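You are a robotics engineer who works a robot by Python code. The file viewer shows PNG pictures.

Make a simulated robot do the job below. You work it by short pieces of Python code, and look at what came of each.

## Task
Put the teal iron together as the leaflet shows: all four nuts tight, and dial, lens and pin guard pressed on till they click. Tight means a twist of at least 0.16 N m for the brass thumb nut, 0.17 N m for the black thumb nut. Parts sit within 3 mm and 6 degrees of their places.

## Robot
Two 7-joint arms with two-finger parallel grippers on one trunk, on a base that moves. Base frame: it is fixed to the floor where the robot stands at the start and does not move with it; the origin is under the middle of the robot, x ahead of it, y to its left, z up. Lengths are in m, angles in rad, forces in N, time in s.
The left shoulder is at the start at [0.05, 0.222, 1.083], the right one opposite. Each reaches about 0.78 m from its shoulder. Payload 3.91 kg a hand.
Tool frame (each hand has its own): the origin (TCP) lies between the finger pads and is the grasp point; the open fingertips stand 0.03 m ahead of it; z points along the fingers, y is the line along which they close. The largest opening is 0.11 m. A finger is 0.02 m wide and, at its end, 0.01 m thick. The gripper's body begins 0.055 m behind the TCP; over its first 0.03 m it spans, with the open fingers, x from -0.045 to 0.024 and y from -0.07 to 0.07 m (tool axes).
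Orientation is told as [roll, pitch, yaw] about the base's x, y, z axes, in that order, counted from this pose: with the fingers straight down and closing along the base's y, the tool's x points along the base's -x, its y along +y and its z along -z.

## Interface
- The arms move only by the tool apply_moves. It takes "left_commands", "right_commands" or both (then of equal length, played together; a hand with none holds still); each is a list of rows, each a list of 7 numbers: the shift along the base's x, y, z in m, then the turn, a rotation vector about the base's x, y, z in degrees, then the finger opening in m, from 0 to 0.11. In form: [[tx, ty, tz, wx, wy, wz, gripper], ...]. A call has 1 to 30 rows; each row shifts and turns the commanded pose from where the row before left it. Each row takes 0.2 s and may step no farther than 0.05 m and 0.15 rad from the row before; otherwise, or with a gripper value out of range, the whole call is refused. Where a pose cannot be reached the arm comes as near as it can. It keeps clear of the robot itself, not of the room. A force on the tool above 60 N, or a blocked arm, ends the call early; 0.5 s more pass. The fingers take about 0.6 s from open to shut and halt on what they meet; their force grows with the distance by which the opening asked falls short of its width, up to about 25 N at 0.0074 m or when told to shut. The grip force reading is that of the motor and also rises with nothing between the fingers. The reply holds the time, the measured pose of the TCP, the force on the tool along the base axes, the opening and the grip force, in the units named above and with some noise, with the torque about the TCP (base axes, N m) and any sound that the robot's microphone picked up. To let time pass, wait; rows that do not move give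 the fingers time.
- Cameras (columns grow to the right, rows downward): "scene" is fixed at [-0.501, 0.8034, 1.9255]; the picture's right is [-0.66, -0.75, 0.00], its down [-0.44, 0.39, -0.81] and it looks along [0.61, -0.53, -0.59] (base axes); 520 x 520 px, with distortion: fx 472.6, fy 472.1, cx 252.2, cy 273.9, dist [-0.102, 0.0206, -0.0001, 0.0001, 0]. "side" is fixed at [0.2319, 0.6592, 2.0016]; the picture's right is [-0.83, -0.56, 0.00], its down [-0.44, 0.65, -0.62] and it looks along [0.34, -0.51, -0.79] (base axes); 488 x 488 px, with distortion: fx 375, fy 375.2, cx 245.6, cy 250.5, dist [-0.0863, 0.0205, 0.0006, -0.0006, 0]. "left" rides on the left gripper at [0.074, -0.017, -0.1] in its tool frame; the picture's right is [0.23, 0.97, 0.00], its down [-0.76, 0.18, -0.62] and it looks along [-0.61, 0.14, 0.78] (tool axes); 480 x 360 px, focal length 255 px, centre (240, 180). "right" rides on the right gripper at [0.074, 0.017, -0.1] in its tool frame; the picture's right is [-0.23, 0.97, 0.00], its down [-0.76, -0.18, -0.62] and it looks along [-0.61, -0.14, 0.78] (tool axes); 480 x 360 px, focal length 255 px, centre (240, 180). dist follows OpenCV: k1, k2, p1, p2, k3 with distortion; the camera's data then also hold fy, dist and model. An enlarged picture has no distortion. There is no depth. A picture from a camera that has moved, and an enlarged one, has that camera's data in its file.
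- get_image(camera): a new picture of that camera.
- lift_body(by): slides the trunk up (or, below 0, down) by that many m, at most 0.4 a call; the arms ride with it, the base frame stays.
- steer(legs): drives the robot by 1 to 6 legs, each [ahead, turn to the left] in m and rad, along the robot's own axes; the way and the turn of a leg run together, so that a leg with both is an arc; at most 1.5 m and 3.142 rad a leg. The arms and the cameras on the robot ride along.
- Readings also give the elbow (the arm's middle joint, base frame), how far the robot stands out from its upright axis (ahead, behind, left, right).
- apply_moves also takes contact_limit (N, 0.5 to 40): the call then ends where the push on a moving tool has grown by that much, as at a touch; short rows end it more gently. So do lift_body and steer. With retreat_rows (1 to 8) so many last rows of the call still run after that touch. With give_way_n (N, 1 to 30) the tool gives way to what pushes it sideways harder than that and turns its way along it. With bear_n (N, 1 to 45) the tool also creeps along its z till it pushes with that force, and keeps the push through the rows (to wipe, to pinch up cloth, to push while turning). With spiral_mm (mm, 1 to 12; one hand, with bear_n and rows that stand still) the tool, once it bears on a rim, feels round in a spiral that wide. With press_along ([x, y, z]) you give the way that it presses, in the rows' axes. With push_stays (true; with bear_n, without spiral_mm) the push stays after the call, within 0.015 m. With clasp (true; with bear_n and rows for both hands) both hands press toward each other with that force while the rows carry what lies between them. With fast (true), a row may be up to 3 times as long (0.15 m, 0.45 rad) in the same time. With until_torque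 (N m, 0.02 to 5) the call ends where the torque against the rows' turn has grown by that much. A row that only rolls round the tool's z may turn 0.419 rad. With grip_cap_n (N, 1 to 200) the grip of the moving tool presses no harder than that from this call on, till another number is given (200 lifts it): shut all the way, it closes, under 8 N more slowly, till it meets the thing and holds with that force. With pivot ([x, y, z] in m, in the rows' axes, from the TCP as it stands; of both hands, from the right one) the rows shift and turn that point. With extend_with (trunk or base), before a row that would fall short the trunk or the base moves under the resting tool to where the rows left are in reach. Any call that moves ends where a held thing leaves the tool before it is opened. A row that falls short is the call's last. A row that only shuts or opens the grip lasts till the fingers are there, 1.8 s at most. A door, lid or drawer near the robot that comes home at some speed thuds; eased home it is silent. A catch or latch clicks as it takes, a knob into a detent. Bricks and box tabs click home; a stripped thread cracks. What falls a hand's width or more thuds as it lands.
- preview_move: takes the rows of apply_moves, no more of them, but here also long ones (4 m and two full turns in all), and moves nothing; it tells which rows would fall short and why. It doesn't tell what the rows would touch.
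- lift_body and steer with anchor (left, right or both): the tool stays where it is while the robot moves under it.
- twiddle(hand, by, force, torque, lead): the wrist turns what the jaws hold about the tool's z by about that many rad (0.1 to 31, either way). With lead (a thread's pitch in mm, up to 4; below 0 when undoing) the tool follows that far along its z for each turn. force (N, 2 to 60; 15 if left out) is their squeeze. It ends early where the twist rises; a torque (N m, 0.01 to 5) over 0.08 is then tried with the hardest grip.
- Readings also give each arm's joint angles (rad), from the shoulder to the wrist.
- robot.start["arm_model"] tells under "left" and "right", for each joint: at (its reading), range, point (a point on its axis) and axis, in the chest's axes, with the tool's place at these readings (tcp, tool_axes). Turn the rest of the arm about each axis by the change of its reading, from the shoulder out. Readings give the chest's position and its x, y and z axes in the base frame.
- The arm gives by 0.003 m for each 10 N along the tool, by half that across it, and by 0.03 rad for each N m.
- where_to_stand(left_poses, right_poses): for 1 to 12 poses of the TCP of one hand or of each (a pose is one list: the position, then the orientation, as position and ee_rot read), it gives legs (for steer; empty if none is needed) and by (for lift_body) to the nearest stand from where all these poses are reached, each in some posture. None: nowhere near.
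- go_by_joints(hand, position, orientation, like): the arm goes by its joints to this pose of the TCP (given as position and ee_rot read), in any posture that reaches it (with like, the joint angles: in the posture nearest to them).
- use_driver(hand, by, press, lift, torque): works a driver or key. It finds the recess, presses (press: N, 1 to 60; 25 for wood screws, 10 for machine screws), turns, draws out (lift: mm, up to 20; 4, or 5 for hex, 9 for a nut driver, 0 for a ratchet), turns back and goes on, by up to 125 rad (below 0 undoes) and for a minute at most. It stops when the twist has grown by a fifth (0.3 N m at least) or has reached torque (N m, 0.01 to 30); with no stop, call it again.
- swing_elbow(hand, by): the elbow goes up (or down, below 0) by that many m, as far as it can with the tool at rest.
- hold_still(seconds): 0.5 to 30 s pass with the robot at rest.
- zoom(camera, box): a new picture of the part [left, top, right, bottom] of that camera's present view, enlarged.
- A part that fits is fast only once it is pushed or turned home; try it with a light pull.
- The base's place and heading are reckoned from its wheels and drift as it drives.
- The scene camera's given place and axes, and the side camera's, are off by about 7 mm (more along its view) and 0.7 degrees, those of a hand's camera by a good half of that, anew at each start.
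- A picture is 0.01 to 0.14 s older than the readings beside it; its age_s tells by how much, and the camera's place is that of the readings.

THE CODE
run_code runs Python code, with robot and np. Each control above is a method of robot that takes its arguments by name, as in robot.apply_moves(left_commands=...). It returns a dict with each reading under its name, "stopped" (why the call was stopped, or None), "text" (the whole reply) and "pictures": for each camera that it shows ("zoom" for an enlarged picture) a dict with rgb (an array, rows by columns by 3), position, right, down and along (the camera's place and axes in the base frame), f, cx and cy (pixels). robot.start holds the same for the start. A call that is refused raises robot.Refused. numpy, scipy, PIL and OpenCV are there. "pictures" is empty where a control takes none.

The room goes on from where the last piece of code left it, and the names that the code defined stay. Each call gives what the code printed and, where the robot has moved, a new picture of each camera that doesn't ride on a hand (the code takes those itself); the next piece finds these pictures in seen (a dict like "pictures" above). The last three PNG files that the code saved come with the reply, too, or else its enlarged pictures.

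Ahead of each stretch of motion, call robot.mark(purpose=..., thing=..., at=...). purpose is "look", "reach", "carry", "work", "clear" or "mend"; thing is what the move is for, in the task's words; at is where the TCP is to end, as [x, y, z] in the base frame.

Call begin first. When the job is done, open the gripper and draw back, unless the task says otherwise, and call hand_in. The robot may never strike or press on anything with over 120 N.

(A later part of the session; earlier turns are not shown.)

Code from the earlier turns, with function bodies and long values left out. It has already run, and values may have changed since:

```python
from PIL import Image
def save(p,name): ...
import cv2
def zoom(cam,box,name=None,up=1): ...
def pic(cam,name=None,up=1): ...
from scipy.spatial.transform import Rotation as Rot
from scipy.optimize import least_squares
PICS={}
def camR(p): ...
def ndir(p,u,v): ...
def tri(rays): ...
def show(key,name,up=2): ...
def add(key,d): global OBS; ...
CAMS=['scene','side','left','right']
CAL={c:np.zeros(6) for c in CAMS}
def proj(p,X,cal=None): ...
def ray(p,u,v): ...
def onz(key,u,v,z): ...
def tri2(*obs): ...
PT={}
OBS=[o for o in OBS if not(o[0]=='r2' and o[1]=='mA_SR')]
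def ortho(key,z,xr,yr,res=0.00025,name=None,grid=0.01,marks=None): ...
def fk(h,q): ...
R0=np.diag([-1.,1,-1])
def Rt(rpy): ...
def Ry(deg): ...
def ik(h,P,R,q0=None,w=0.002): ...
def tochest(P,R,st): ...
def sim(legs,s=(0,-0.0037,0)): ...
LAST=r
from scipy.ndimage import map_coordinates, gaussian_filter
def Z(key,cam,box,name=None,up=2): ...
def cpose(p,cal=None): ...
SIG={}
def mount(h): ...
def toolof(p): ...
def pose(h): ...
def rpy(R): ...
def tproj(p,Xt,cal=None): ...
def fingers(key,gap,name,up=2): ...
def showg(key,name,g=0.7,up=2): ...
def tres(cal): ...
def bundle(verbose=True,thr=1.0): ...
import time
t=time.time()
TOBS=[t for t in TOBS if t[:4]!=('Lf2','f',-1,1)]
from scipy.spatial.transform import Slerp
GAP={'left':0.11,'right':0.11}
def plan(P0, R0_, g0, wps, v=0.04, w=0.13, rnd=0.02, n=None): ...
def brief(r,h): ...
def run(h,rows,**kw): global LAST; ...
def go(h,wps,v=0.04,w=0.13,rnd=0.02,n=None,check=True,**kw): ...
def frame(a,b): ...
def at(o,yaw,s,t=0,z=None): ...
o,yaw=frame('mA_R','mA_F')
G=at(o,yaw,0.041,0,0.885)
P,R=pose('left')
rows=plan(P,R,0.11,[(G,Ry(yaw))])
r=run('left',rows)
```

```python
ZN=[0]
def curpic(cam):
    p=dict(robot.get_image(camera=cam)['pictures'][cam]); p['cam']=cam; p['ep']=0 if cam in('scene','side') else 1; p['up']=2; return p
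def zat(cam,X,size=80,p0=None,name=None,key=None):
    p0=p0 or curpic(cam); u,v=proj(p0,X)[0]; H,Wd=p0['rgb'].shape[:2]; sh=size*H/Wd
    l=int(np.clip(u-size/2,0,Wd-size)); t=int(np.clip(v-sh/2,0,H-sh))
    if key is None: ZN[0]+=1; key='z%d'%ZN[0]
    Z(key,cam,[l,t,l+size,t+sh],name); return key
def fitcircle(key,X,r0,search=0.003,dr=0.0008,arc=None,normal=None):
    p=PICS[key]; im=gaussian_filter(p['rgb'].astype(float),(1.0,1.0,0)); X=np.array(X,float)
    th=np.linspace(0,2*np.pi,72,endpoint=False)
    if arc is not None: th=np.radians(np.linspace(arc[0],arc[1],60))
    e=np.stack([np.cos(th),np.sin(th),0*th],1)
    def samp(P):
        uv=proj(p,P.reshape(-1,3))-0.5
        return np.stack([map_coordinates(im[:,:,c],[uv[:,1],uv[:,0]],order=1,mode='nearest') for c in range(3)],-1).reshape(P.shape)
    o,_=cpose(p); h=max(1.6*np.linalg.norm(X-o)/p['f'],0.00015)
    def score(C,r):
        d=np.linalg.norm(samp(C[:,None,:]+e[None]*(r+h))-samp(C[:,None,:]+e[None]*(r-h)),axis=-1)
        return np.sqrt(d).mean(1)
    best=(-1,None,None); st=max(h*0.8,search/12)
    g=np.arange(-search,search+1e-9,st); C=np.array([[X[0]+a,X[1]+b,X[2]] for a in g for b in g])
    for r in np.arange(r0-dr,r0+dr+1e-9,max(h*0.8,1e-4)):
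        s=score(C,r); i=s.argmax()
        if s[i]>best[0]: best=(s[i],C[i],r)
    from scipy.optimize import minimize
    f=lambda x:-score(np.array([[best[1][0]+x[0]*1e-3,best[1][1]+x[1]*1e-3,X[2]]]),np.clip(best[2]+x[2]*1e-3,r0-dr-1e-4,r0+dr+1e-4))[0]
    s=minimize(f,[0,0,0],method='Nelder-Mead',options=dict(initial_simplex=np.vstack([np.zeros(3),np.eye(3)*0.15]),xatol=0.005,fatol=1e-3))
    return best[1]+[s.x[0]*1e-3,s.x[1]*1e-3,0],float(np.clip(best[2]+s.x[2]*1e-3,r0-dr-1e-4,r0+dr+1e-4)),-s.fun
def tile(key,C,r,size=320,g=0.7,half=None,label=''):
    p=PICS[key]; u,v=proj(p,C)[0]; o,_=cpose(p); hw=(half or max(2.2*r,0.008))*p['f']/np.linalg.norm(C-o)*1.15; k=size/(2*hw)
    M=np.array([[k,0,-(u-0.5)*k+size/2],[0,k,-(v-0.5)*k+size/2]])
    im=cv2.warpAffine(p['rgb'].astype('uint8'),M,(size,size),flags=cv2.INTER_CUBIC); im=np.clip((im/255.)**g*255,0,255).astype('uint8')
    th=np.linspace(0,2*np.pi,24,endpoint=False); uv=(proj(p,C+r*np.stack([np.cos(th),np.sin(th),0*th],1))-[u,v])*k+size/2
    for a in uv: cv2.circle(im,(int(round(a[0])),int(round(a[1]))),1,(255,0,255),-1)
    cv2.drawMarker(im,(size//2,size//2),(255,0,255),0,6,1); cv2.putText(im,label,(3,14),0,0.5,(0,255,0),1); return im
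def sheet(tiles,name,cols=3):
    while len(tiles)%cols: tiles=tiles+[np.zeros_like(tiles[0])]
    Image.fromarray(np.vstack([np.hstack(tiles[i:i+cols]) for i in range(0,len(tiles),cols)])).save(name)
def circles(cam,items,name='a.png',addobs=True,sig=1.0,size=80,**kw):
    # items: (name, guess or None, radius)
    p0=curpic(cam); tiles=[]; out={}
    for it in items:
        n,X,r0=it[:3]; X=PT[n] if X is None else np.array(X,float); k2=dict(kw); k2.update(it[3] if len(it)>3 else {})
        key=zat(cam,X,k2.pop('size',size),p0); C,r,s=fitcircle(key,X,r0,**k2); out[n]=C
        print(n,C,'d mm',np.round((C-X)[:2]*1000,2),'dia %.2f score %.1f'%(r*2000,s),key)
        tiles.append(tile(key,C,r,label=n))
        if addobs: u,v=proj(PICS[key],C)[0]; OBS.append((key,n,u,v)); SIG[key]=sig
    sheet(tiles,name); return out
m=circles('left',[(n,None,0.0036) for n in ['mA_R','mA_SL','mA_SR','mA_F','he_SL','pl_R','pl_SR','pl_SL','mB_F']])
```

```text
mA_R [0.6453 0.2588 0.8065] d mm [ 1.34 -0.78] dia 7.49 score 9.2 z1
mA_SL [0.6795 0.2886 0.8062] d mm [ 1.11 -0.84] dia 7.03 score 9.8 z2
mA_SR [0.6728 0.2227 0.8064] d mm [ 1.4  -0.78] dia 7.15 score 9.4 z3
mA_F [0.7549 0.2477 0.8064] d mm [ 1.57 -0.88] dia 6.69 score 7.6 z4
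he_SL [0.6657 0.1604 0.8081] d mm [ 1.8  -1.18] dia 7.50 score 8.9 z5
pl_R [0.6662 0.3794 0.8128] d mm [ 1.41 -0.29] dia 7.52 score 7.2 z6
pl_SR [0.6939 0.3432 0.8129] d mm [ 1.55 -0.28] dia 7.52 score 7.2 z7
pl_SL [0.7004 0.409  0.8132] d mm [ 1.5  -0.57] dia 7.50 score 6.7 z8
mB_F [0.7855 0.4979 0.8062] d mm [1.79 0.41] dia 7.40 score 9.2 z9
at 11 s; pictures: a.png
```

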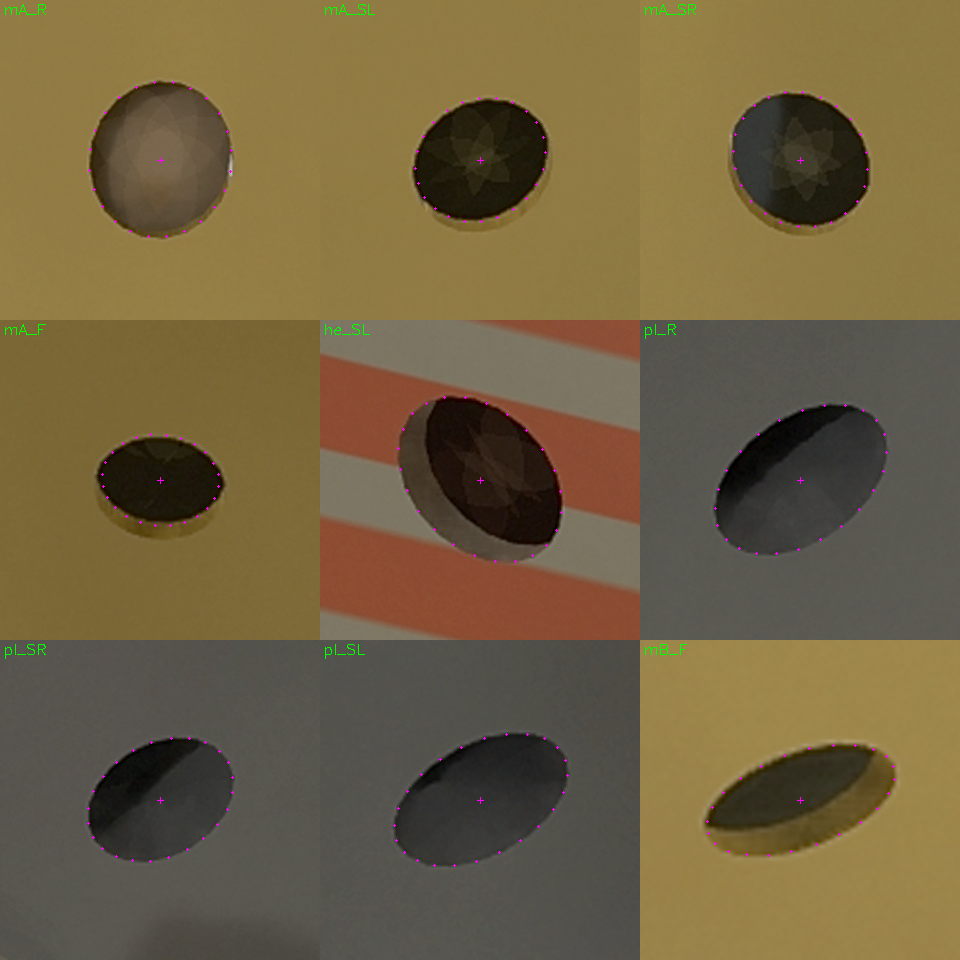

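```python
bundle(thr=1.5)
for n in ['mA_R','mA_F','mA_SL','mA_SR','he_R','he_F','mB_R','mB_F','pl_R','pl_F','stF','stR','stSfar','w1','w2']: print(n,PT[n])
```

```text
scene [-0.7  -0.53 -3.32  8.57 19.53 -2.38] sd [3.12 3.07 1.81 1.74 1.86 1.33]
side [-1.13  0.36 -1.37  6.41 -1.4   3.67] sd [3.28 3.36 1.56 2.4  2.39 1.62]
left [ 2.8   0.84 -1.9  -4.89 -0.28 -7.22] sd [0.18 0.3  1.08 0.71 0.96 1.13]
right [ -4.14   1.08   2.47 -10.36   0.72   4.15] sd [0.2  0.3  1.06 0.89 0.94 1.23]
T0 [-3.587   3.3336 -2.1624] TP [  9.3606  30.0092  -0.0892  24.0452 -63.0731  24.5353  44.7156] tool res 1.5
mA_R [0.6455 0.2586 0.8065]
mA_F [0.7551 0.2475 0.8066]
mA_SL [0.6797 0.2884 0.8061]
mA_SR [0.673  0.2226 0.8064]
he_R [0.6313 0.1307 0.8085]
he_F [0.7412 0.1194 0.8084]
mB_R [0.6757 0.5082 0.8057]
mB_F [0.7853 0.4967 0.8063]
pl_R [0.6664 0.3789 0.8126]
pl_F [0.776  0.3679 0.8132]
stF [0.5    0.1621 0.9195]
stR [0.5108 0.272  0.9202]
stSfar [0.5413 0.2375 0.8226]
w1 [0.4917 0.508  0.7896]
w2 [ 0.7589 -0.006   0.7896]
at 11 s; pictures: none, as the robot has not moved
```

```python
o,yaw=frame('mA_R','mA_F'); G=at(o,yaw,0.041,0,0.8315); print(G,yaw)
r=go('left',[(G+[0,0,0.03],Ry(yaw)),(G,)],v=0.02)
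def intool(h,X):
    P,R=pose(h); return (np.array(X)-P)@R
m=circles('left',[(n,None,0.0036) for n in ['mA_R','mA_SL','mA_SR','mA_F','he_SL','pl_R']],'b.png')
for n in m: print(n,intool('left',m[n])*1000)
Z('L3','left',[0,0,480,360]); showg('L3','a.png')
```

```text
[0.6863 0.2545 0.8315] -5.774925324306716
left t 11.8 P [0.6874 0.2571 0.8316] rpy [-0.02  0.09 -6.02] read [0.6871, 0.2585, 0.8303] F [-0.2, -0.4, -0.2] T [-0.01, 0.0, 0.01] gap 0.1102 0.1 stopped: None
    ["left joints allow a turn about the tool's z of: [3.84, -1.92]"]
mA_R [0.6448 0.2591 0.8065] d mm [-0.7   0.53] dia 7.58 score 9.5 z10
mA_SL [0.6792 0.289  0.8061] d mm [-0.54  0.64] dia 6.93 score 8.1 z11
mA_SR [0.6724 0.2228 0.8064] d mm [-0.58  0.28] dia 7.04 score 8.1 z12
mA_F [0.752  0.25   0.8066] d mm [-3.09  2.47] dia 5.88 score 2.2 z13
he_SL [0.6652 0.1602 0.8085] d mm [-0.52 -0.33] dia 7.58 score 8.6 z14
pl_R [0.666  0.3806 0.8126] d mm [-0.39  1.64] dia 7.58 score 6.9 z15
mA_R [42.5533 -2.4741 25.1715]
mA_SL [11.4856 30.8772 25.4635]
mA_SR [ 11.3031 -35.6629  25.1783]
mA_F [-64.9885  -0.3237  24.8232]
he_SL [ 11.8484 -98.7608  23.1584]
pl_R [ 34.2316 120.5001  18.9964]
at 12 s; pictures: scene, side, b.png, a.png
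```

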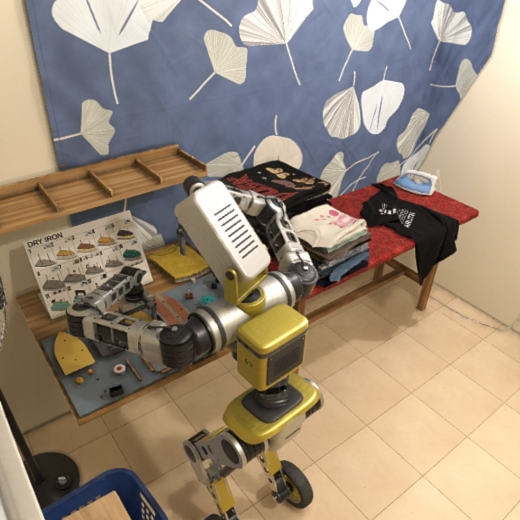

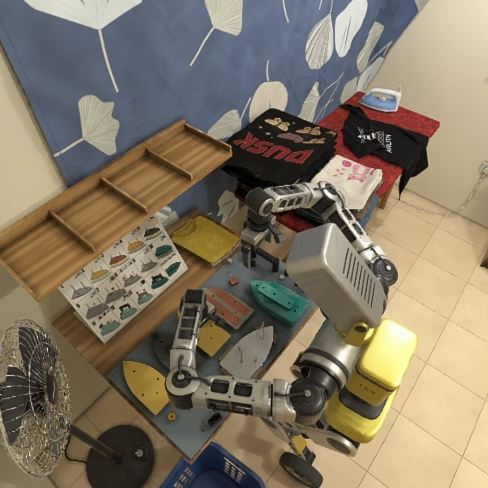

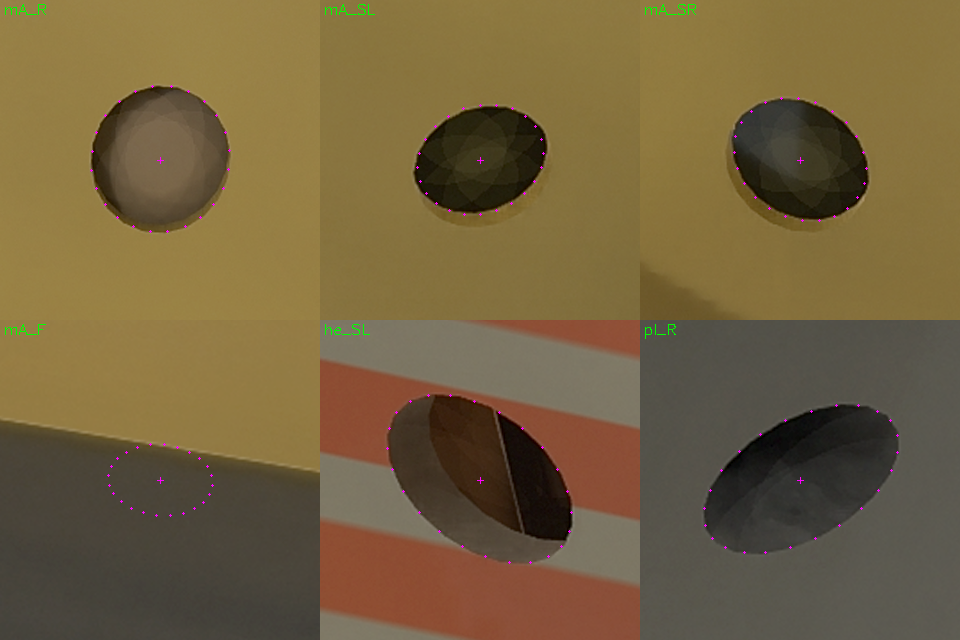

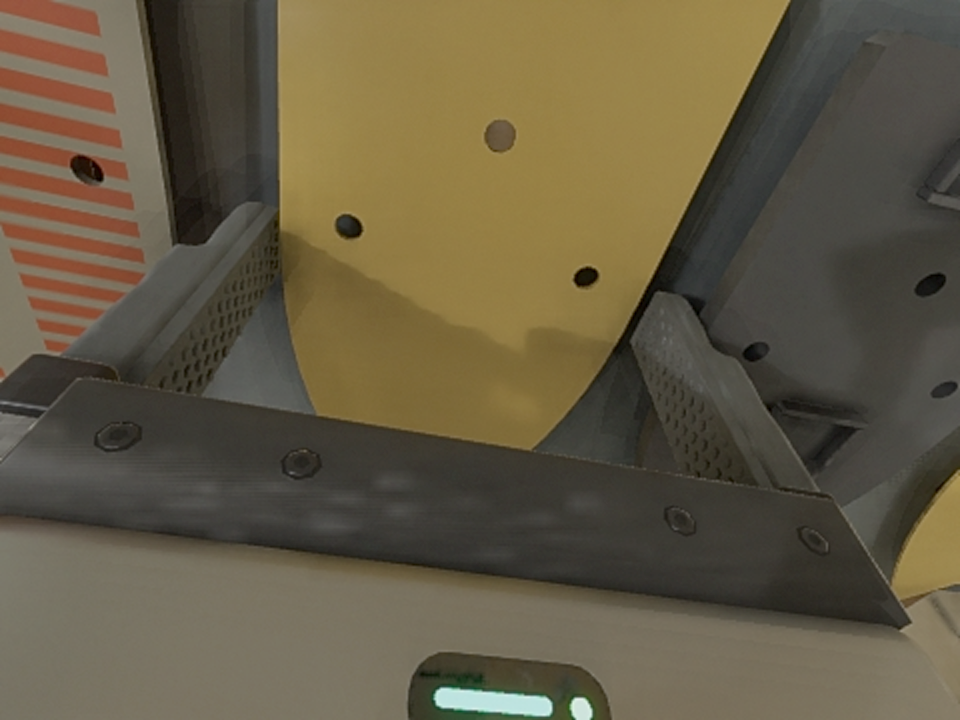

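```python
OBS=[o for o in OBS if o[0]!='z13']
def step(h,d=(0,0,0),w=(0,0,0),gap=None,n=1,tail=0,**kw):
    g=GAP[h] if gap is None else gap
    rows=[[*(np.array(d,float)/n).tolist(),*(np.array(w,float)/n).tolist(),g] for i in range(n)]+[[0,0,0,0,0,0,g]]*tail
    return run(h,rows,**kw)
P,R=pose('left'); d=R@np.array([0.001,-0.0024,0])
r=run('left',[[d[0],d[1],0,0,0,0.2,0.106],[0,0,0,0,0,0,0.09],[0,0,0,0,0,0,0.09]],grip_cap_n=16)
m=circles('left',[(n,None,0.0036) for n in ['mA_R','mA_SL','mA_SR','he_SL','pl_R','pl_SL']],'b.png',addobs=False)
for n in m: print(n,intool('left',m[n])*1000)
```

```text
left t 12.9 P [0.6868 0.2548 0.8304] rpy [ 0.01 -0.04 -5.62] read [0.6846, 0.2554, 0.8308] F [0.1, 1.5, 0.6] T [0.0, -0.01, 0.0] gap 0.1005 14.8 stopped: None
    ["left joints allow a turn about the tool's z of: [3.84, -1.92]"]
mA_R [0.6447 0.2592 0.8065] d mm [-0.85  0.56] dia 7.50 score 9.2 z16
mA_SL [0.6786 0.289  0.8061] d mm [-1.14  0.61] dia 6.86 score 8.1 z17
mA_SR [0.6722 0.2234 0.8064] d mm [-0.82  0.8 ] dia 6.97 score 8.4 z18
he_SL [0.6653 0.1612 0.8085] d mm [-0.42  0.71] dia 7.51 score 8.2 z19
pl_R [0.6659 0.3794 0.8126] d mm [-0.5  0.5] dia 7.50 score 6.6 z20
pl_SL [0.7002 0.4093 0.8126] d mm [-0.5   0.54] dia 7.54 score 6.4 z21
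mA_R [42.382   0.2308 23.8519]
mA_SL [11.5303 33.258  24.2314]
mA_SR [ 11.5035 -32.696   23.9166]
he_SL [ 12.1992 -95.2333  21.8669]
pl_R [ 33.03   121.9802  17.7523]
pl_SL [  1.8178 155.0739  17.7327]
at 13 s; pictures: scene, side, b.png
```

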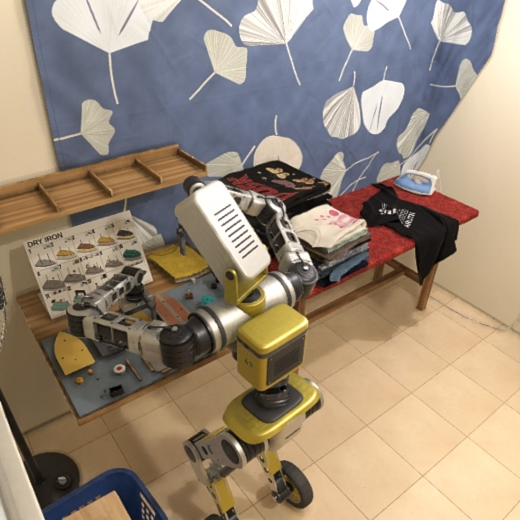

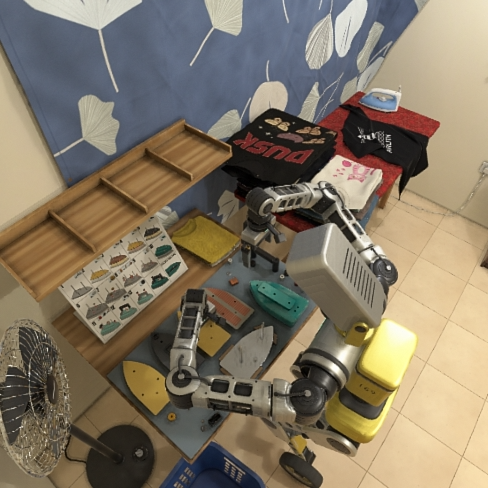

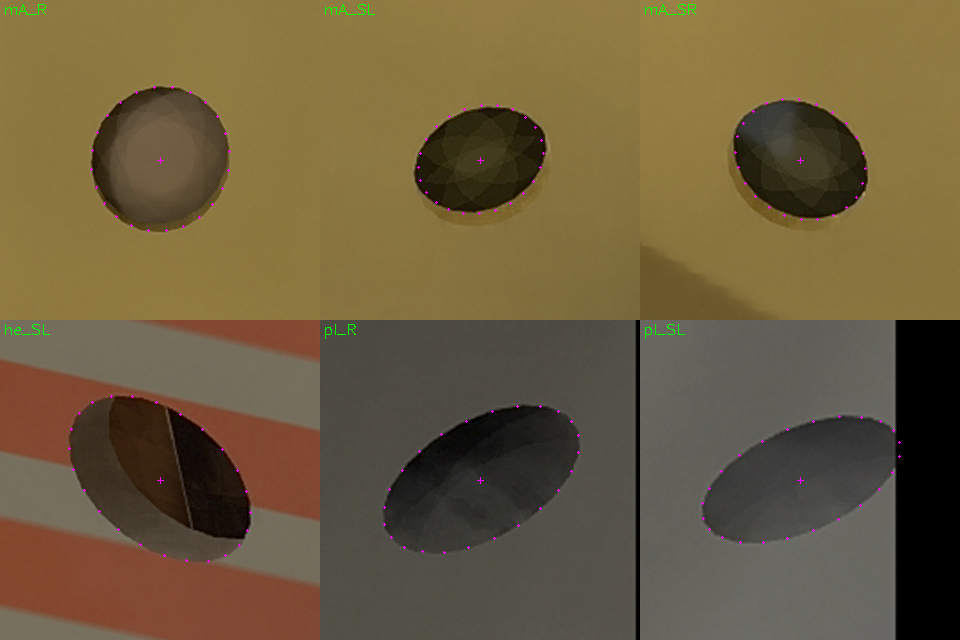

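```python
POFF={}
def pid(p): return (p['cam'],)+tuple(np.round(p['position'],5))+tuple(np.round(p['right'],5))
def _tool0(p):
    if '_T0' not in p:
        o,M=mount(p['cam']); R=camR(p)@M.T; p['_T0']=(np.array(p['position'])-R@o,R); p['_id']=pid(p)
    return p['_T0']
def rv(v): return cv2.Rodrigues(np.asarray(v,float))[0]
def ep0(o,R,cal):
    t=cal['T0']; Rz=rv([0,0,t[2]]); c0=np.array([0.6,0.2,0]); return Rz@(o-c0)+c0+[t[0],t[1],0],Rz@R
def toolof(p,cal=None):
    cal=cal or CAL; P,R=_tool0(p); f=cal.get(p['_id'],POFF.get(p['_id']))
    if f is not None: P=P+f[:3]; R=rv(f[3:])@R
    if p.get('ep',1)==0: P,R=ep0(P,R,cal)
    return P,R
MOUNT={h:mount(h) for h in('left','right')}
def camintool(h,cal=None):
    c=(cal or CAL)[h]; o,M=MOUNT[h]; return o+M@c[:3],M@rv(c[3:])
def cpose(p,cal=None):
    cal=cal or CAL
    if p['cam'] in MOUNT:
        P,R=toolof(p,cal); o,M=camintool(p['cam'],cal); return P+R@o,R@M
    c=cal[p['cam']]
    if '_R' not in p: p['_R']=camR(p)
    R=p['_R']; return ep0(np.array(p['position'],float)+R@c[:3],R@rv(c[3:]),cal)
def tproj(p,Xt,cal=None):
    o,M=camintool(p['cam'],cal); q=(np.atleast_2d(Xt)-o)@M; return np.stack([p['cx']+p['f']*q[:,0]/q[:,2],p['cy']+p['f']*q[:,1]/q[:,2]],1)
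def tres(cal):
    tp=cal['TP']; r=[]
    for k,t,a,s,u,v in TOBS:
        X=[a*tp[0],s*(0.0551+tp[2]),tp[1]] if t=='f' else [tp[3],s*tp[a],tp[4]]
        r.append((tproj(PICS[k],X,cal)[0]-[u/2,v/2])/(1.5 if t=='f' else 0.7))
    r.append((tp[:4]-[0.0097,0.03,0,0.0245])/[0.0005,0.0003,0.0004,0.001])
    return np.concatenate(r)
PS=np.array([0.0007]*3+[0.002]*3)
DIST=[]  # (a,b,dist,sigma)
def bundle(verbose=True,thr=2.0):
    cnt={}
    for o in OBS: cnt.setdefault(o[1],set()).add(tuple(PICS[o[0]]['position']))
    names=sorted(n for n in cnt if len(cnt[n])>=2); obs=[o for o in OBS if o[1] in names]
    X0=np.array([PT[n] if n in PT else tri([ray(PICS[o[0]],o[2],o[3]) for o in obs if o[1]==n])[0] for n in names]); idx={n:i for i,n in enumerate(names)}
    sig={'scene':[.007]*2+[.012]+[.012]*3,'side':[.007]*2+[.012]+[.012]*3,'left':[.003]*3+[.006]*3,'right':[.003]*3+[.006]*3}
    grp={}
    for o in obs:
        p=PICS[o[0]]
        if p['cam'] in MOUNT: _tool0(p); g=p['_id']
        else: g=(p['cam'],)
        grp.setdefault(g,[]).append(o)
    D={}
    for g,os in grp.items():
        nd=np.array([ndir(PICS[o[0]],o[2],o[3])[:2] for o in os]); w=np.array([PICS[o[0]]['f']/SIG.get(o[0],0.5) for o in os])
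        D[g]=(PICS[os[0][0]],[idx[o[1]] for o in os],nd,w[:,None])
    ids=[g for g in grp if len(g)>1]; n0=34+6*len(ids)
    def un(x):
        cal={c:x[6*i:6*i+6] for i,c in enumerate(CAMS)}; cal['T0']=x[24:27]; cal['TP']=x[27:34]
        for i,g in enumerate(ids): cal[g]=x[34+6*i:40+6*i]
        return cal,x[n0:].reshape(-1,3)
    def gres(g,cal,X):
        p,I,nd,w=D[g]; o,R=cpose(p,cal); q=(X[I]-o)@R; return (q[:,:2]/q[:,2:]-nd)*w
    DD=[d for d in DIST if d[0] in idx and d[1] in idx]
    def res(x):
        cal,X=un(x); r=[gres(g,cal,X).ravel() for g in D]
        for c in CAMS: r.append(cal[c]/np.array(sig[c]))
        for g in ids: r.append(cal[g]/PS)
        for a,b,f in DD: r.append(np.atleast_1d(f(X[idx[a]],X[idx[b]])))
        r.append(tres(cal)); return np.concatenate(r)
    x0=np.concatenate([CAL[c] for c in CAMS]+[CAL['T0'],CAL['TP']]+[POFF.get(g,np.zeros(6)) for g in ids]+[X0.ravel()])
    s=least_squares(res,x0,loss='soft_l1',f_scale=1.5,x_scale=0.001,max_nfev=15)
    cal,X=un(s.x)
    for k in list(CAL): CAL[k]=cal[k]
    for g in ids: POFF[g]=cal[g]
    for n in names: PT[n]=X[idx[n]]
    sd=np.sqrt(np.diag(np.linalg.pinv(s.jac.T@s.jac)))
    if verbose:
        for i,c in enumerate(CAMS): print(c,np.round(CAL[c]*1000,2),'sd',np.round(sd[6*i:6*i+6]*1000,2))
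        print('T0',CAL['T0']*1000,'TP',CAL['TP']*1000,'tool res',np.round(np.abs(tres(CAL)).max(),1))
        for g in D:
            e=np.linalg.norm(gres(g,cal,X),axis=1); bad=[(o[0],o[1],round(float(x),1)) for o,x in zip(grp[g],e) if x>thr]
            print(g[0],np.round(g[1:4],3),'rms %.2f'%np.sqrt(np.mean(e**2)),np.round(POFF[g]*1000,1) if g in POFF else '',bad)
for n,k in [('he_SL','z19'),('pl_R','z20')]:
    u,v=proj(PICS[k],m[n])[0]; OBS.append((k,n,u,v)); SIG[k]=1.0
HELDKEYS=['z16','z17','z18']
t=time.time(); bundle(); print(time.time()-t)
for n in ['mA_R','mA_F','mA_SL','mA_SR','he_R','he_F','mB_R','mB_F','pl_R','pl_F','stF','stR','stSfar','w1','w2']: print(n,PT[n])
for a in('mA','mB','he','pl'):
    o,yaw=frame(a+'_R',a+'_F'); Rz=rv([0,0,np.radians(yaw)]); print(a,yaw,[np.round((PT[a+'_'+n]-o)@Rz*1000,2) for n in('F','SL','SR')])
print(frame('stR','stF'))
```

```text
scene [-0.17 -3.75 -0.98  5.98 19.32 -1.73] sd [3.38 3.67 2.9  2.16 2.11 1.89]
side [-0.83 -0.99  0.72  4.29 -0.99  3.3 ] sd [3.39 3.5  2.36 2.6  2.6  2.06]
left [ 2.44  1.26 -2.23 -3.5   2.   -6.11] sd [0.27 0.4  1.04 2.1  1.75 1.5 ]
right [-4.16  1.74  2.23 -5.51  2.13  4.76] sd [0.25 0.4  1.   2.15 1.61 1.38]
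T0 [-2.337   3.1652 -2.184 ] TP [  9.3598  30.0244   0.0609  23.4817 -63.1666  24.73    45.0771] tool res 1.0
side [] rms 0.52  []
scene [] rms 0.61  []
left [0.36  0.185 1.222] rms 0.52 [-0.4  0.  -0.3  0.4  0.6 -0.6] []
right [ 0.319 -0.071  1.214] rms 0.57 [ 0.4 -0.   0.   0.4  0.5  0.1] []
left [0.57  0.319 1.222] rms 0.58 [-0.  -0.3  0.2 -0.5 -0.4  0.7] []
right [0.524 0.062 1.214] rms 0.54 [ 0.3  0.   0.2 -0.8 -1.4 -0.4] []
left [0.61  0.242 0.985] rms 0.21 [-0.5  0.4  0.1  0.3  0.4 -0.5] []
left [0.612 0.248 0.932] rms 0.30 [ 0.4  0.1 -0.8 -0.2 -0.4  0. ] []
left [0.611 0.245 0.931] rms 0.07 [-0.2 -0.2  0.4  0.2  0.1 -0.5] []
8.7362380027771
mA_R [0.6448 0.2591 0.8073]
mA_F [0.7542 0.248  0.8073]
mA_SL [0.679  0.2888 0.8069]
mA_SR [0.6723 0.2231 0.807 ]
he_R [0.6307 0.1315 0.8091]
he_F [0.7406 0.1201 0.8085]
mB_R [0.6748 0.5081 0.8073]
mB_F [0.7842 0.4966 0.8076]
pl_R [0.6656 0.379  0.8139]
pl_F [0.7751 0.3681 0.814 ]
stF [0.5    0.1625 0.9202]
stR [0.5108 0.2721 0.9208]
stSfar [0.5408 0.2378 0.8238]
w1 [0.4914 0.5079 0.7913]
w2 [ 0.7581 -0.0051  0.7894]
mA -5.7761776839645025 [array([109.93,   0.  ,  -0.01]), array([31.  , 33.01, -0.43]), array([ 30.92, -33.03,  -0.26])]
mB -5.979456967196645 [array([109.96,   0.  ,   0.34]), array([30.82, 32.88,  0.28]), array([ 31.02, -33.11,   0.  ])]
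he -5.917750787099923 [array([110.55,  -0.  ,  -0.53]), array([31.09, 33.11,  0.24]), array([ 31.28, -33.21,  -0.52])]
pl -5.692865686313555 [array([110.08,  -0.  ,   0.1 ]), array([31.11, 33.05, -0.02]), array([ 30.91, -33.18,   0.22])]
(array([0.5108, 0.2721, 0.9208]), np.float64(-95.62251509545334))
at 13 s; pictures: none, as the robot has not moved
```

```python
def fitedge(key,A,B,search=0.002,n=40):
    p=PICS[key]; im=gaussian_filter(p['rgb'].astype(float),(1.0,1.0,0)); A=np.array(A);B=np.array(B)
    d=(B-A)/np.linalg.norm(B-A); nn=np.array([-d[1],d[0],0]); ts=np.linspace(0,1,n); ss=np.arange(-search,search,0.00005); offs=[]
    for t in ts:
        uv=proj(p,A+(B-A)*t+ss[:,None]*nn)-0.5
        c=np.stack([map_coordinates(im[:,:,k],[uv[:,1],uv[:,0]],order=3,prefilter=False,mode='nearest') for k in range(3)],-1)
        g=np.linalg.norm(np.gradient(c,axis=0),axis=1); offs.append(ss[g.argmax()])
    offs=np.array(offs); L=np.linalg.norm(B-A)
    s=least_squares(lambda x:(x[0]+x[1]*(ts-0.5)*L-offs)/0.0001,[np.median(offs),0],loss='cauchy')
    return np.degrees(np.arctan2(d[1],d[0])+s.x[1]),s.x[0]*1000,float(np.median(np.abs(s.fun))*0.1)
IO,IY=frame('stR','stF')
Z('sdi','side',[212,315,292,395],'a.png')
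for key in('sdi','l1'):
    for nm,a,b in [('far',(-0.04,0.055),(0.035,0.055)),('near',(-0.04,-0.055),(0.035,-0.055)),('rear',(-0.05,-0.045),(-0.05,0.045))]:
        print(key,nm,fitedge(key,at(IO,IY,*a,0.798),at(IO,IY,*b,0.798)))
ortho('sdi',0.798,(0.43,0.59),(0.09,0.35),0.00025,'b.png',0.02,marks=[at(IO,IY,0,0),at(IO,IY,0.11,0),at(IO,IY,0.031,0.033),at(IO,IY,0.031,-0.033)])
ortho('l1',0.798,(0.43,0.59),(0.09,0.35),0.00025,'c.png',0.02,marks=[at(IO,IY,0,0),at(IO,IY,0.11,0),at(IO,IY,0.031,0.033),at(IO,IY,0.031,-0.033)])
```

```text
sdi far (np.float64(-95.78585204026508), np.float64(1.1933129987586575), 0.04090177301719548)
sdi near (np.float64(-96.1930637488701), np.float64(-0.3977326750544696), 0.030182401275285698)
sdi rear (np.float64(-5.747869230013439), np.float64(1.8606352147243592), 0.09723123134267671)
l1 far (np.float64(-95.74281240307509), np.float64(1.8256472329999334), 0.043472735788522794)
l1 near (np.float64(-96.09440113749417), np.float64(-0.12935229888656294), 0.02810989060141449)
l1 rear (np.float64(-5.622515095453335), np.float64(1.9499999999999935), 0.0)
at 13 s; pictures: a.png, b.png, c.png
```

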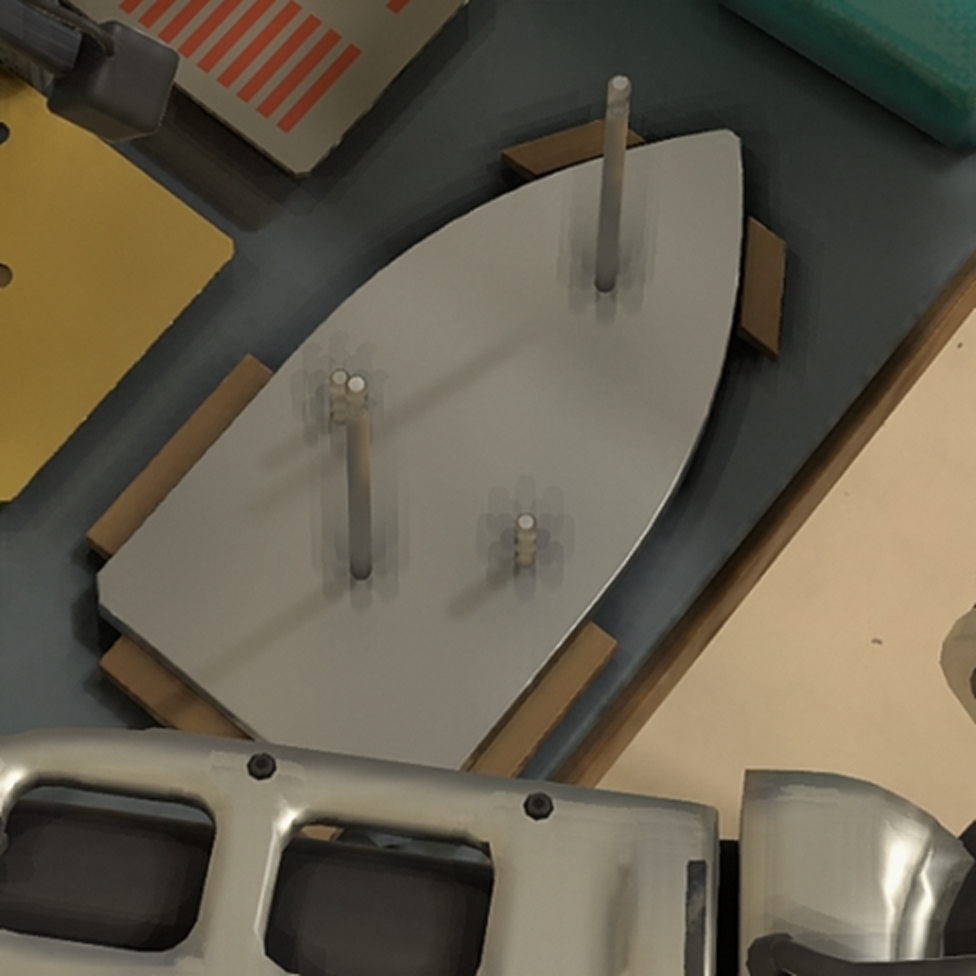

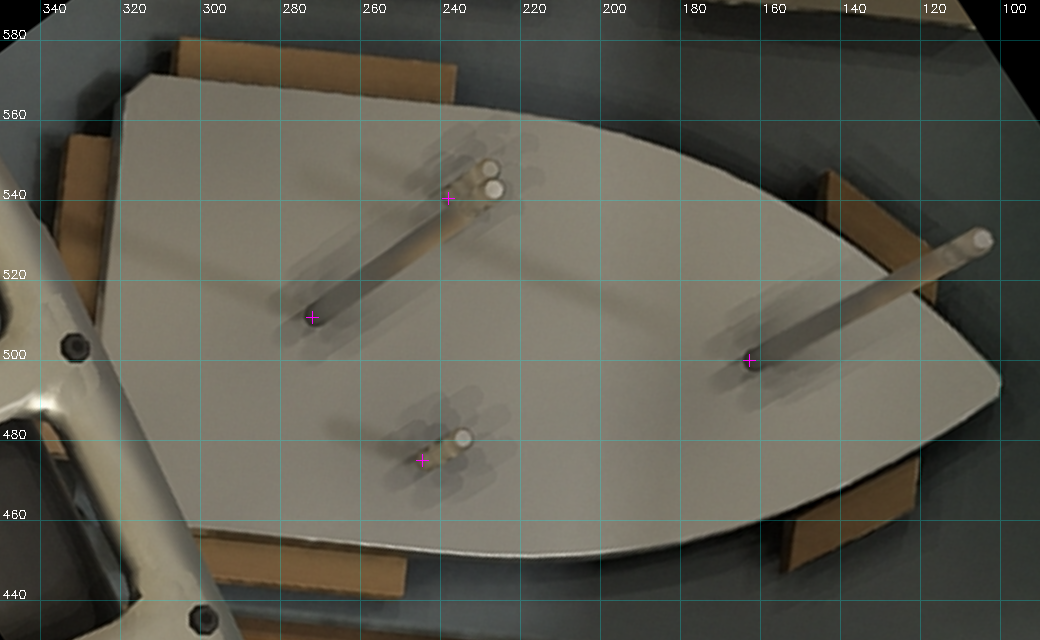

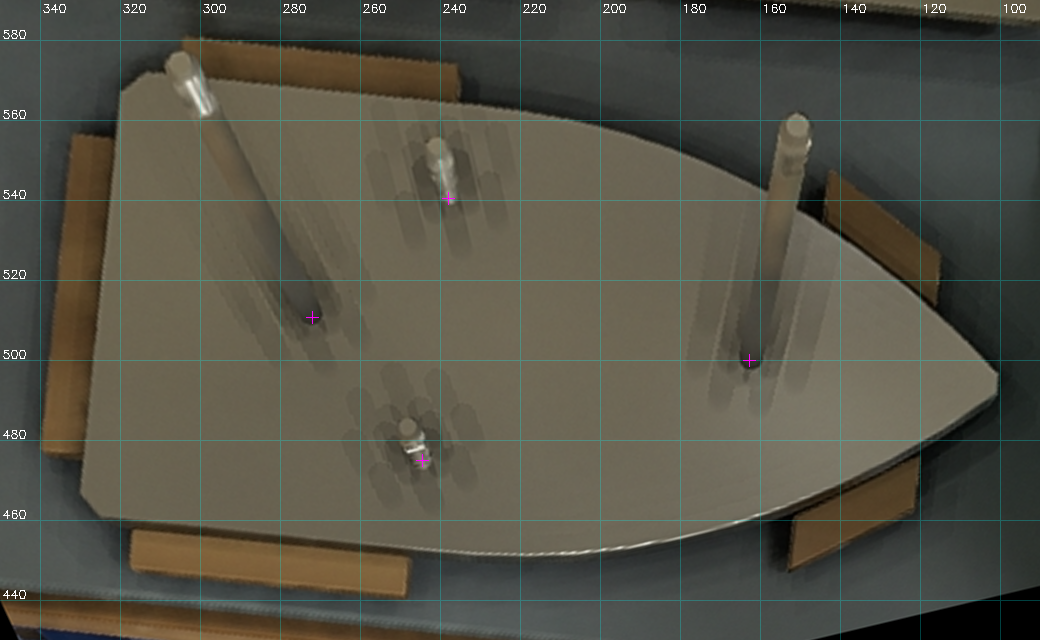

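```python
OBS=[o for o in OBS if not(o[0]=='sd2' and o[1]=='stR')]
add('sdi',dict(stF=(620,82),stR=(357,384),stSfar=(339,377),stSnear=(526,522)))
DIST=[('stF','stR',lambda a,b:[(np.linalg.norm(a-b)-0.11)/0.0001,(a[2]-b[2])/0.0001]),
      ('stSfar','stSnear',lambda a,b:[(np.linalg.norm(a-b)-0.066)/0.0001,(a[2]-b[2])/0.0001])]
for a in('mA','mB','he','pl'): DIST.append((a+'_F',a+'_R',lambda a,b:[(np.linalg.norm(a-b)-0.11)/0.0001,(a[2]-b[2])/0.0002]))
bundle(False)
for n in ['stF','stR','stSfar','stSnear']: print(n,PT[n])
print(frame('stR','stF'),frame('stSnear','stSfar'))
IO,IY=frame('stR','stF'); IY=-95.75
def tray(key,u,v):
    p=PICS[key]; o,M=camintool(p['cam']); d=M@ndir(p,u,v); return o,d/np.linalg.norm(d)
HOLES={'R':(0,0),'SL':(0.031,0.033),'SR':(0.031,-0.033),'F':(0.11,0)}
def inhand(h,model,guess,r0=0.0036,name='b.png',search=0.003,tilt=0.004):
    # model: name->(s,t[,dz]); guess=(x,y,z,psi) of the part's origin in the tool frame; part's s axis along tool -x
    p0=curpic(h); P,R=toolof(p0); uv=[]; tiles=[]
    def pts(g):
        Rm=rv([g[4],g[5],0])@rv([0,0,g[3]])@R0 if len(g)>4 else rv([0,0,g[3]])@R0
        return np.array([g[:3]+Rm@np.array((list(m)+[0])[:3]) for m in model.values()]),Rm
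    Xt,_=pts(np.array(guess,float))
    for n,X in zip(model,Xt):
        key=zat(h,R@X+P,80,p0); C,r,s=fitcircle(key,R@X+P,r0,search=search); uv.append((key,proj(PICS[key],C)[0])); tiles.append(tile(key,C,r,label='%s %.1f'%(n,s)))
    def f(g):
        X,_=pts(g); return np.concatenate([(tproj(PICS[k],x)[0]-u)/1.0 for (k,u),x in zip(uv,X)]+[g[4:6]/tilt])
    s=least_squares(f,list(guess)[:4]+[0,0],x_scale=0.001); sheet(tiles,name)
    print('in hand',np.round(s.x[:3]*1000,2),'psi/tilt deg',np.round(np.degrees(s.x[3:]),2),'res',np.round(s.fun,1))
    return s.x[:3],pts(s.x)[1]
PLM={k:HOLES[k] for k in('R','SL','SR')}
HP,HR=inhand('left',PLM,(0.0424,0,0.024,0))
def toolfor(X,yaw,HP,HR):
    # tool pose that puts the held part's origin at X, level, with heading yaw
    R=rv([0,0,np.radians(yaw)])@HR.T; return np.array(X)-R@HP,R
Pt,Rt_=toolfor([IO[0],IO[1],IO[2]+0.008],IY,HP,HR); print(Pt,rpy(Rt_))
P,R=pose('left')
robot.mark(purpose='carry',thing='first yellow sheet',at=[float(Pt[0]),float(Pt[1]),0.831])
wps=[(P+[0,0,0.05],R),([0.665,0.25,0.965],Ry(-25)),([0.56,0.236,0.968],Ry(-80)),(Pt+[0.01,0,0.008],Rt_),(Pt,Rt_)]
r=go('left',wps,v=0.03,w=0.12,rnd=0.012)
Z('L4','left',[0,0,480,360]); showg('L4','a.png')
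HP,HR=inhand('left',PLM,list(HP)+[0])
```

```text
stF [0.4997 0.1622 0.9211]
stR [0.5107 0.2717 0.9211]
stSfar [0.5408 0.2375 0.8247]
stSnear [0.4751 0.2442 0.8247]
(array([0.5107, 0.2717, 0.9211]), np.float64(-95.73350661288639)) (array([0.4751, 0.2442, 0.8247]), np.float64(-5.797578590402185))
in hand [42.46  0.19 23.7 ] psi/tilt deg [-0.11  0.01  0.1 ] res [ 0.1 -0.9 -0.6  0.6  0.5  0.5  0.   0.4]
[0.5062 0.2295 0.9529] [  0.0079  -0.0989 -95.8607]
left t 16.8 P [0.5067 0.2313 0.9544] rpy [ -0.06   0.01 -95.66] read [0.5047, 0.2323, 0.9535] F [-0.1, -0.6, -0.5] T [-0.03, 0.02, -0.02] gap 0.1005 14.5 stopped: None
    ["left joints allow a turn about the tool's z of: [2.967, -3.665]"]
in hand [42.6   0.12 22.86] psi/tilt deg [-0.16 -0.03 -0.02] res [ 0.1  0.2  0.  -0.2 -0.1 -0.  -0.1 -0.1]
at 17 s; pictures: scene, side, a.png, b.png
```

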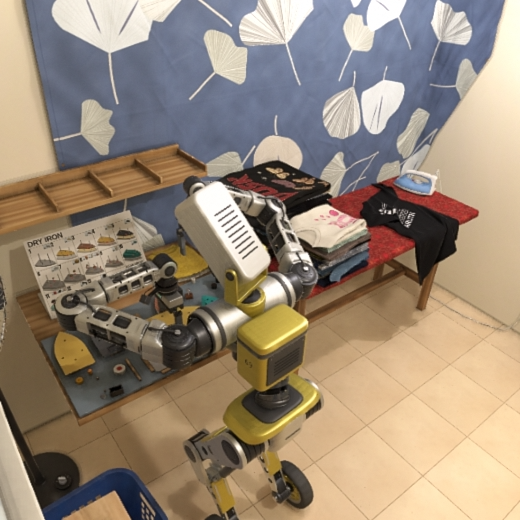

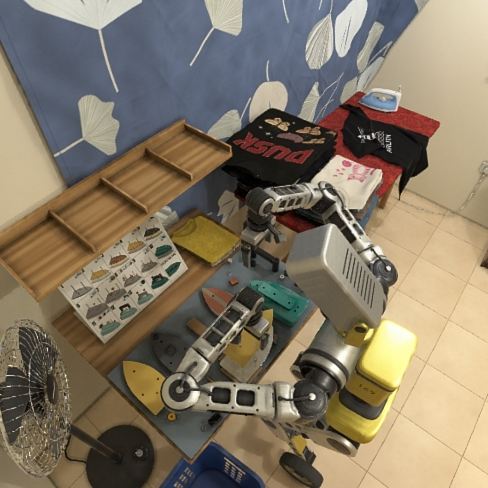

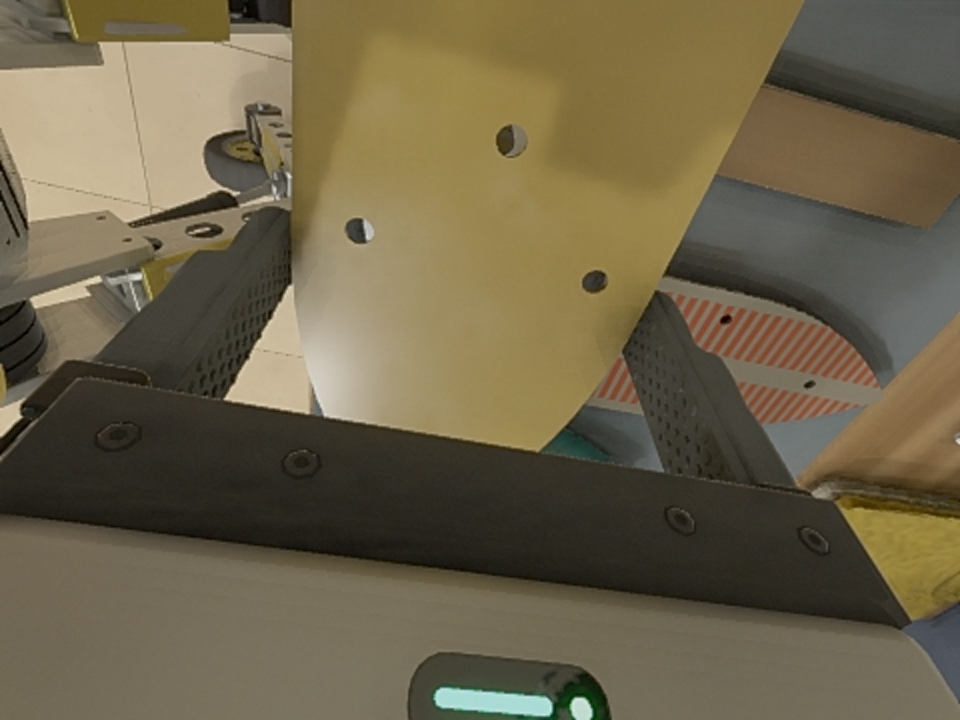

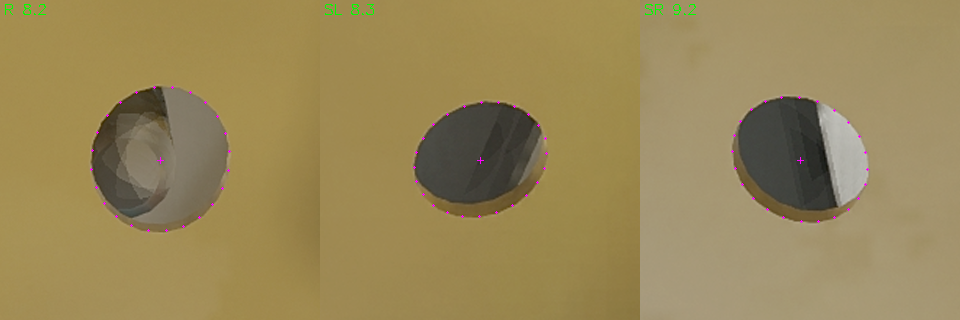

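```python
def big(key,C,half,name,circs=(),g=0.7,size=900,pts=(),stretch=False):
    p=PICS[key]; u,v=proj(p,C)[0]; o,_=cpose(p); hw=half*p['f']/np.linalg.norm(C-o); k=size/(2*hw)
    M=np.array([[k,0,-(u-0.5)*k+size/2],[0,k,-(v-0.5)*k+size/2]])
    im=cv2.warpAffine(p['rgb'].astype('uint8'),M,(size,size),flags=cv2.INTER_CUBIC).astype(float)
    if stretch: lo,hi=np.percentile(im,[0.5,99.5]); im=np.clip((im-lo)/(hi-lo),0,1)*255
    im=np.clip((im/255.)**g*255,0,255).astype('uint8')
    th=np.linspace(0,2*np.pi,36,endpoint=False); cols=[(255,0,255),(0,255,0),(0,255,255),(255,60,60),(255,255,0),(80,80,255)]
    for i,(Cc,r) in enumerate(circs):
        uv=(proj(p,np.array(Cc)+r*np.stack([np.cos(th),np.sin(th),0*th],1))-[u,v])*k+size/2
        for a in uv: cv2.circle(im,(int(round(a[0])),int(round(a[1]))),1,cols[i%6],-1)
    for X in pts:
        a=(proj(p,X)[0]-[u,v])*k+size/2; cv2.drawMarker(im,(int(round(a[0])),int(round(a[1]))),(255,0,255),0,10,1)
    if name: Image.fromarray(im).save(name)
    BIG[name]=(key,u,v,k,size); return im
BIG={}
def unbig(name,x,y):
    key,u,v,k,size=BIG[name]; return key,u+(x-size/2)/k,v+(y-size/2)/k
def bigz(name,x,y,z):
    key,u,v=unbig(name,x,y); o,d=ray(PICS[key],u,v); return o+d*(z-o[2])/d[2]
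def pnp(keys_uv,verbose=True):
    # keys_uv: (key,u,v,X,sigma_px); all from one pose
    p=PICS[keys_uv[0][0]]; _tool0(p); g=p['_id']
    def f(x):
        cal=dict(CAL); cal[g]=x
        return np.concatenate([(proj(PICS[k],X,cal)[0]-[u,v])/s for k,u,v,X,s in keys_uv]+[x/PS])
    s=least_squares(f,np.zeros(6),x_scale=0.001); POFF[g]=s.x
    if verbose: print('pose offset',np.round(s.x*1000,2),'res',np.round(s.fun[:-6],1))
    return toolof(p)
def pose(h): return toolof(curpic(h))
P,R=pose('left'); H=P+R@HP; print('hole',H,'stud',PT['stR'])
k=zat('left',PT['stR']); C,r_,s=fitcircle(k,PT['stR'],0.0021,search=0.003,dr=0.0004); print(C,r_,s)
big(k,H,0.006,'a.png',[(C,r_),(C-[0,0,0.001],0.003),(PT['stR'],0.002)],stretch=True)
m=circles('left',[('he_F',None,0.00375),('he_SL',None,0.00375)],'b.png',addobs=False)
```

```text
hole [0.511  0.2737 0.9315] stud [0.5107 0.2717 0.9211]
[0.5102 0.2709 0.9211] 0.002434094258574742 5.431575291041856
he_F [0.7399 0.119  0.8089] d mm [-0.36 -1.08] dia 7.36 score 9.6 z29
he_SL [0.664  0.16   0.8094] d mm [-0.9  -1.11] dia 7.38 score 8.4 z30
at 17 s; pictures: a.png, b.png
```

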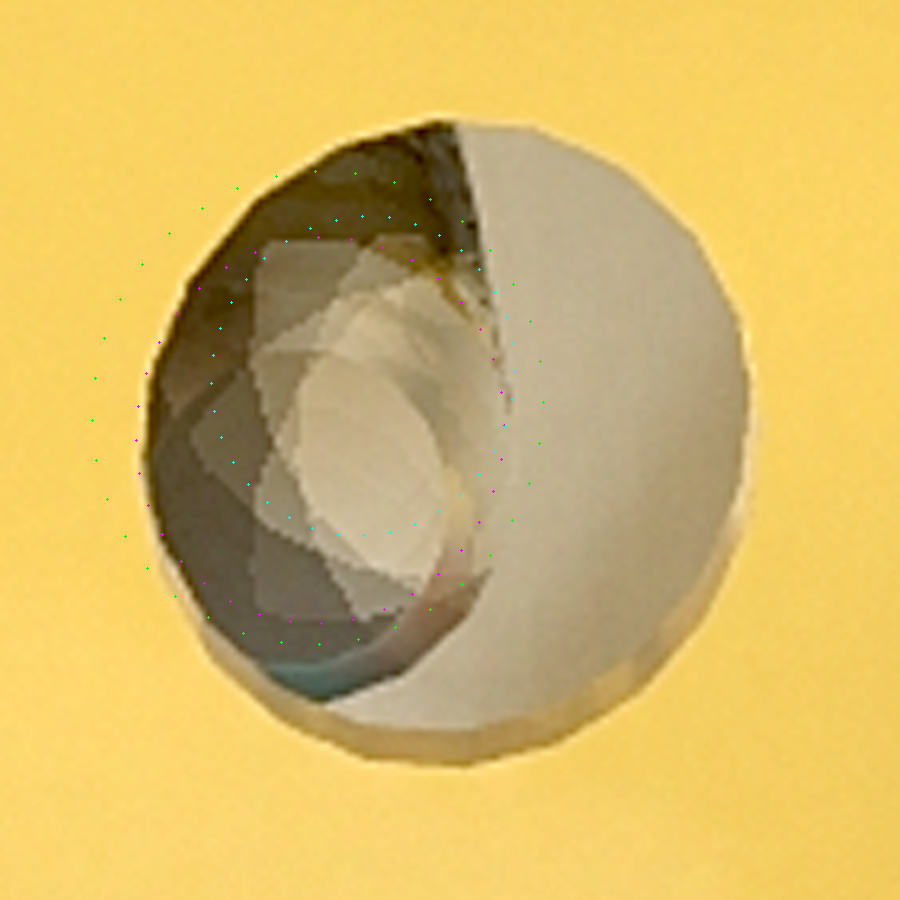

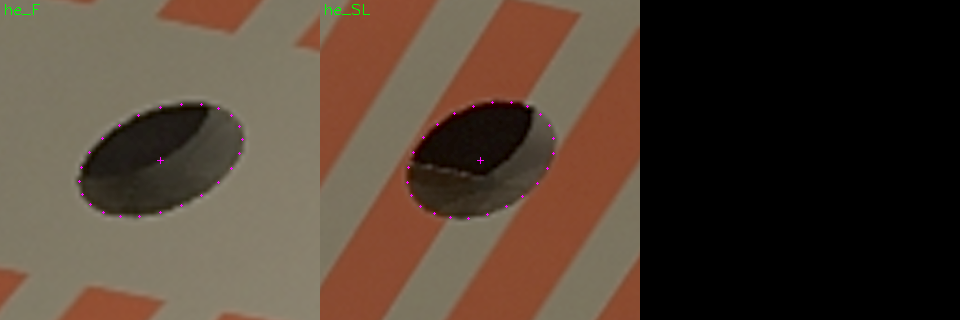

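```python
def circfit(name,pts,z,r=None):
    X=np.array([bigz(name,x,y,z) for x,y in pts]); c0=X.mean(0)[:2]
    best=None
    key=BIG[name][0]; c1=bigz(name,BIG[name][4]/2,BIG[name][4]/2,z)[:2]
    for c in (c0,c1):
        s=least_squares(lambda x:(np.linalg.norm(X[:,:2]-x[:2],axis=1)-(r or x[2]))*1000,[*c,r or 0.003],x_scale=0.001)
        if best is None or s.cost<best.cost: best=s
    print('circle',best.x,'res mm',np.round(best.fun,2)); return np.array([*best.x[:2],z])
pts=[(512,430),(505,500),(490,572),(410,668),(325,702)]
circfit('a.png',pts,0.9205); C=circfit('a.png',pts,0.9205,0.003)
circfit('a.png',[(447,480),(445,540),(415,610),(370,640),(280,665)],0.9211)
ku=[(k,*proj(PICS[k],C)[0],PT['stR']-[0,0,0.0006],2.0),('z29',*proj(PICS['z29'],m['he_F'])[0],PT['he_F'],1.5),('z30',*proj(PICS['z30'],m['he_SL'])[0],PT['he_SL'],1.5)]
P,R=pnp(ku); print(P,rpy(R)); print('hole R',P+R@HP,'hole F',P+R@(HP+HR@[0.11,0,0]))
Pt,Rt_=toolfor([IO[0],IO[1],IO[2]+0.003],IY,HP,HR); print((Pt-P)*1000,np.degrees(Rot.from_matrix(Rt_@R.T).as_rotvec()))
```

```text
circle [0.51   0.2701 0.003 ] res mm [ 0.03 -0.06  0.02  0.02 -0.02]
circle [0.5099 0.2701 0.003 ] res mm [ 0.03 -0.06  0.02  0.02 -0.02]
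circle [0.5101 0.2699 0.002 ] res mm [-0.01 -0.    0.05 -0.05  0.01]
pose offset [ 0.68  1.38 -0.18 -0.23 -0.52 -1.18] res [ 0.2 -0.6 -0.7 -0.   0.8  0.4]
[0.5074 0.2327 0.9542] [ -0.0257   0.0037 -95.7282]
hole R [0.5118 0.2751 0.9313] hole F [0.5011 0.1656 0.9314]
[-1.2012 -3.3926 -7.215 ] [ 0.016   0.0053 -0.1835]
at 17 s; pictures: none, as the robot has not moved
```

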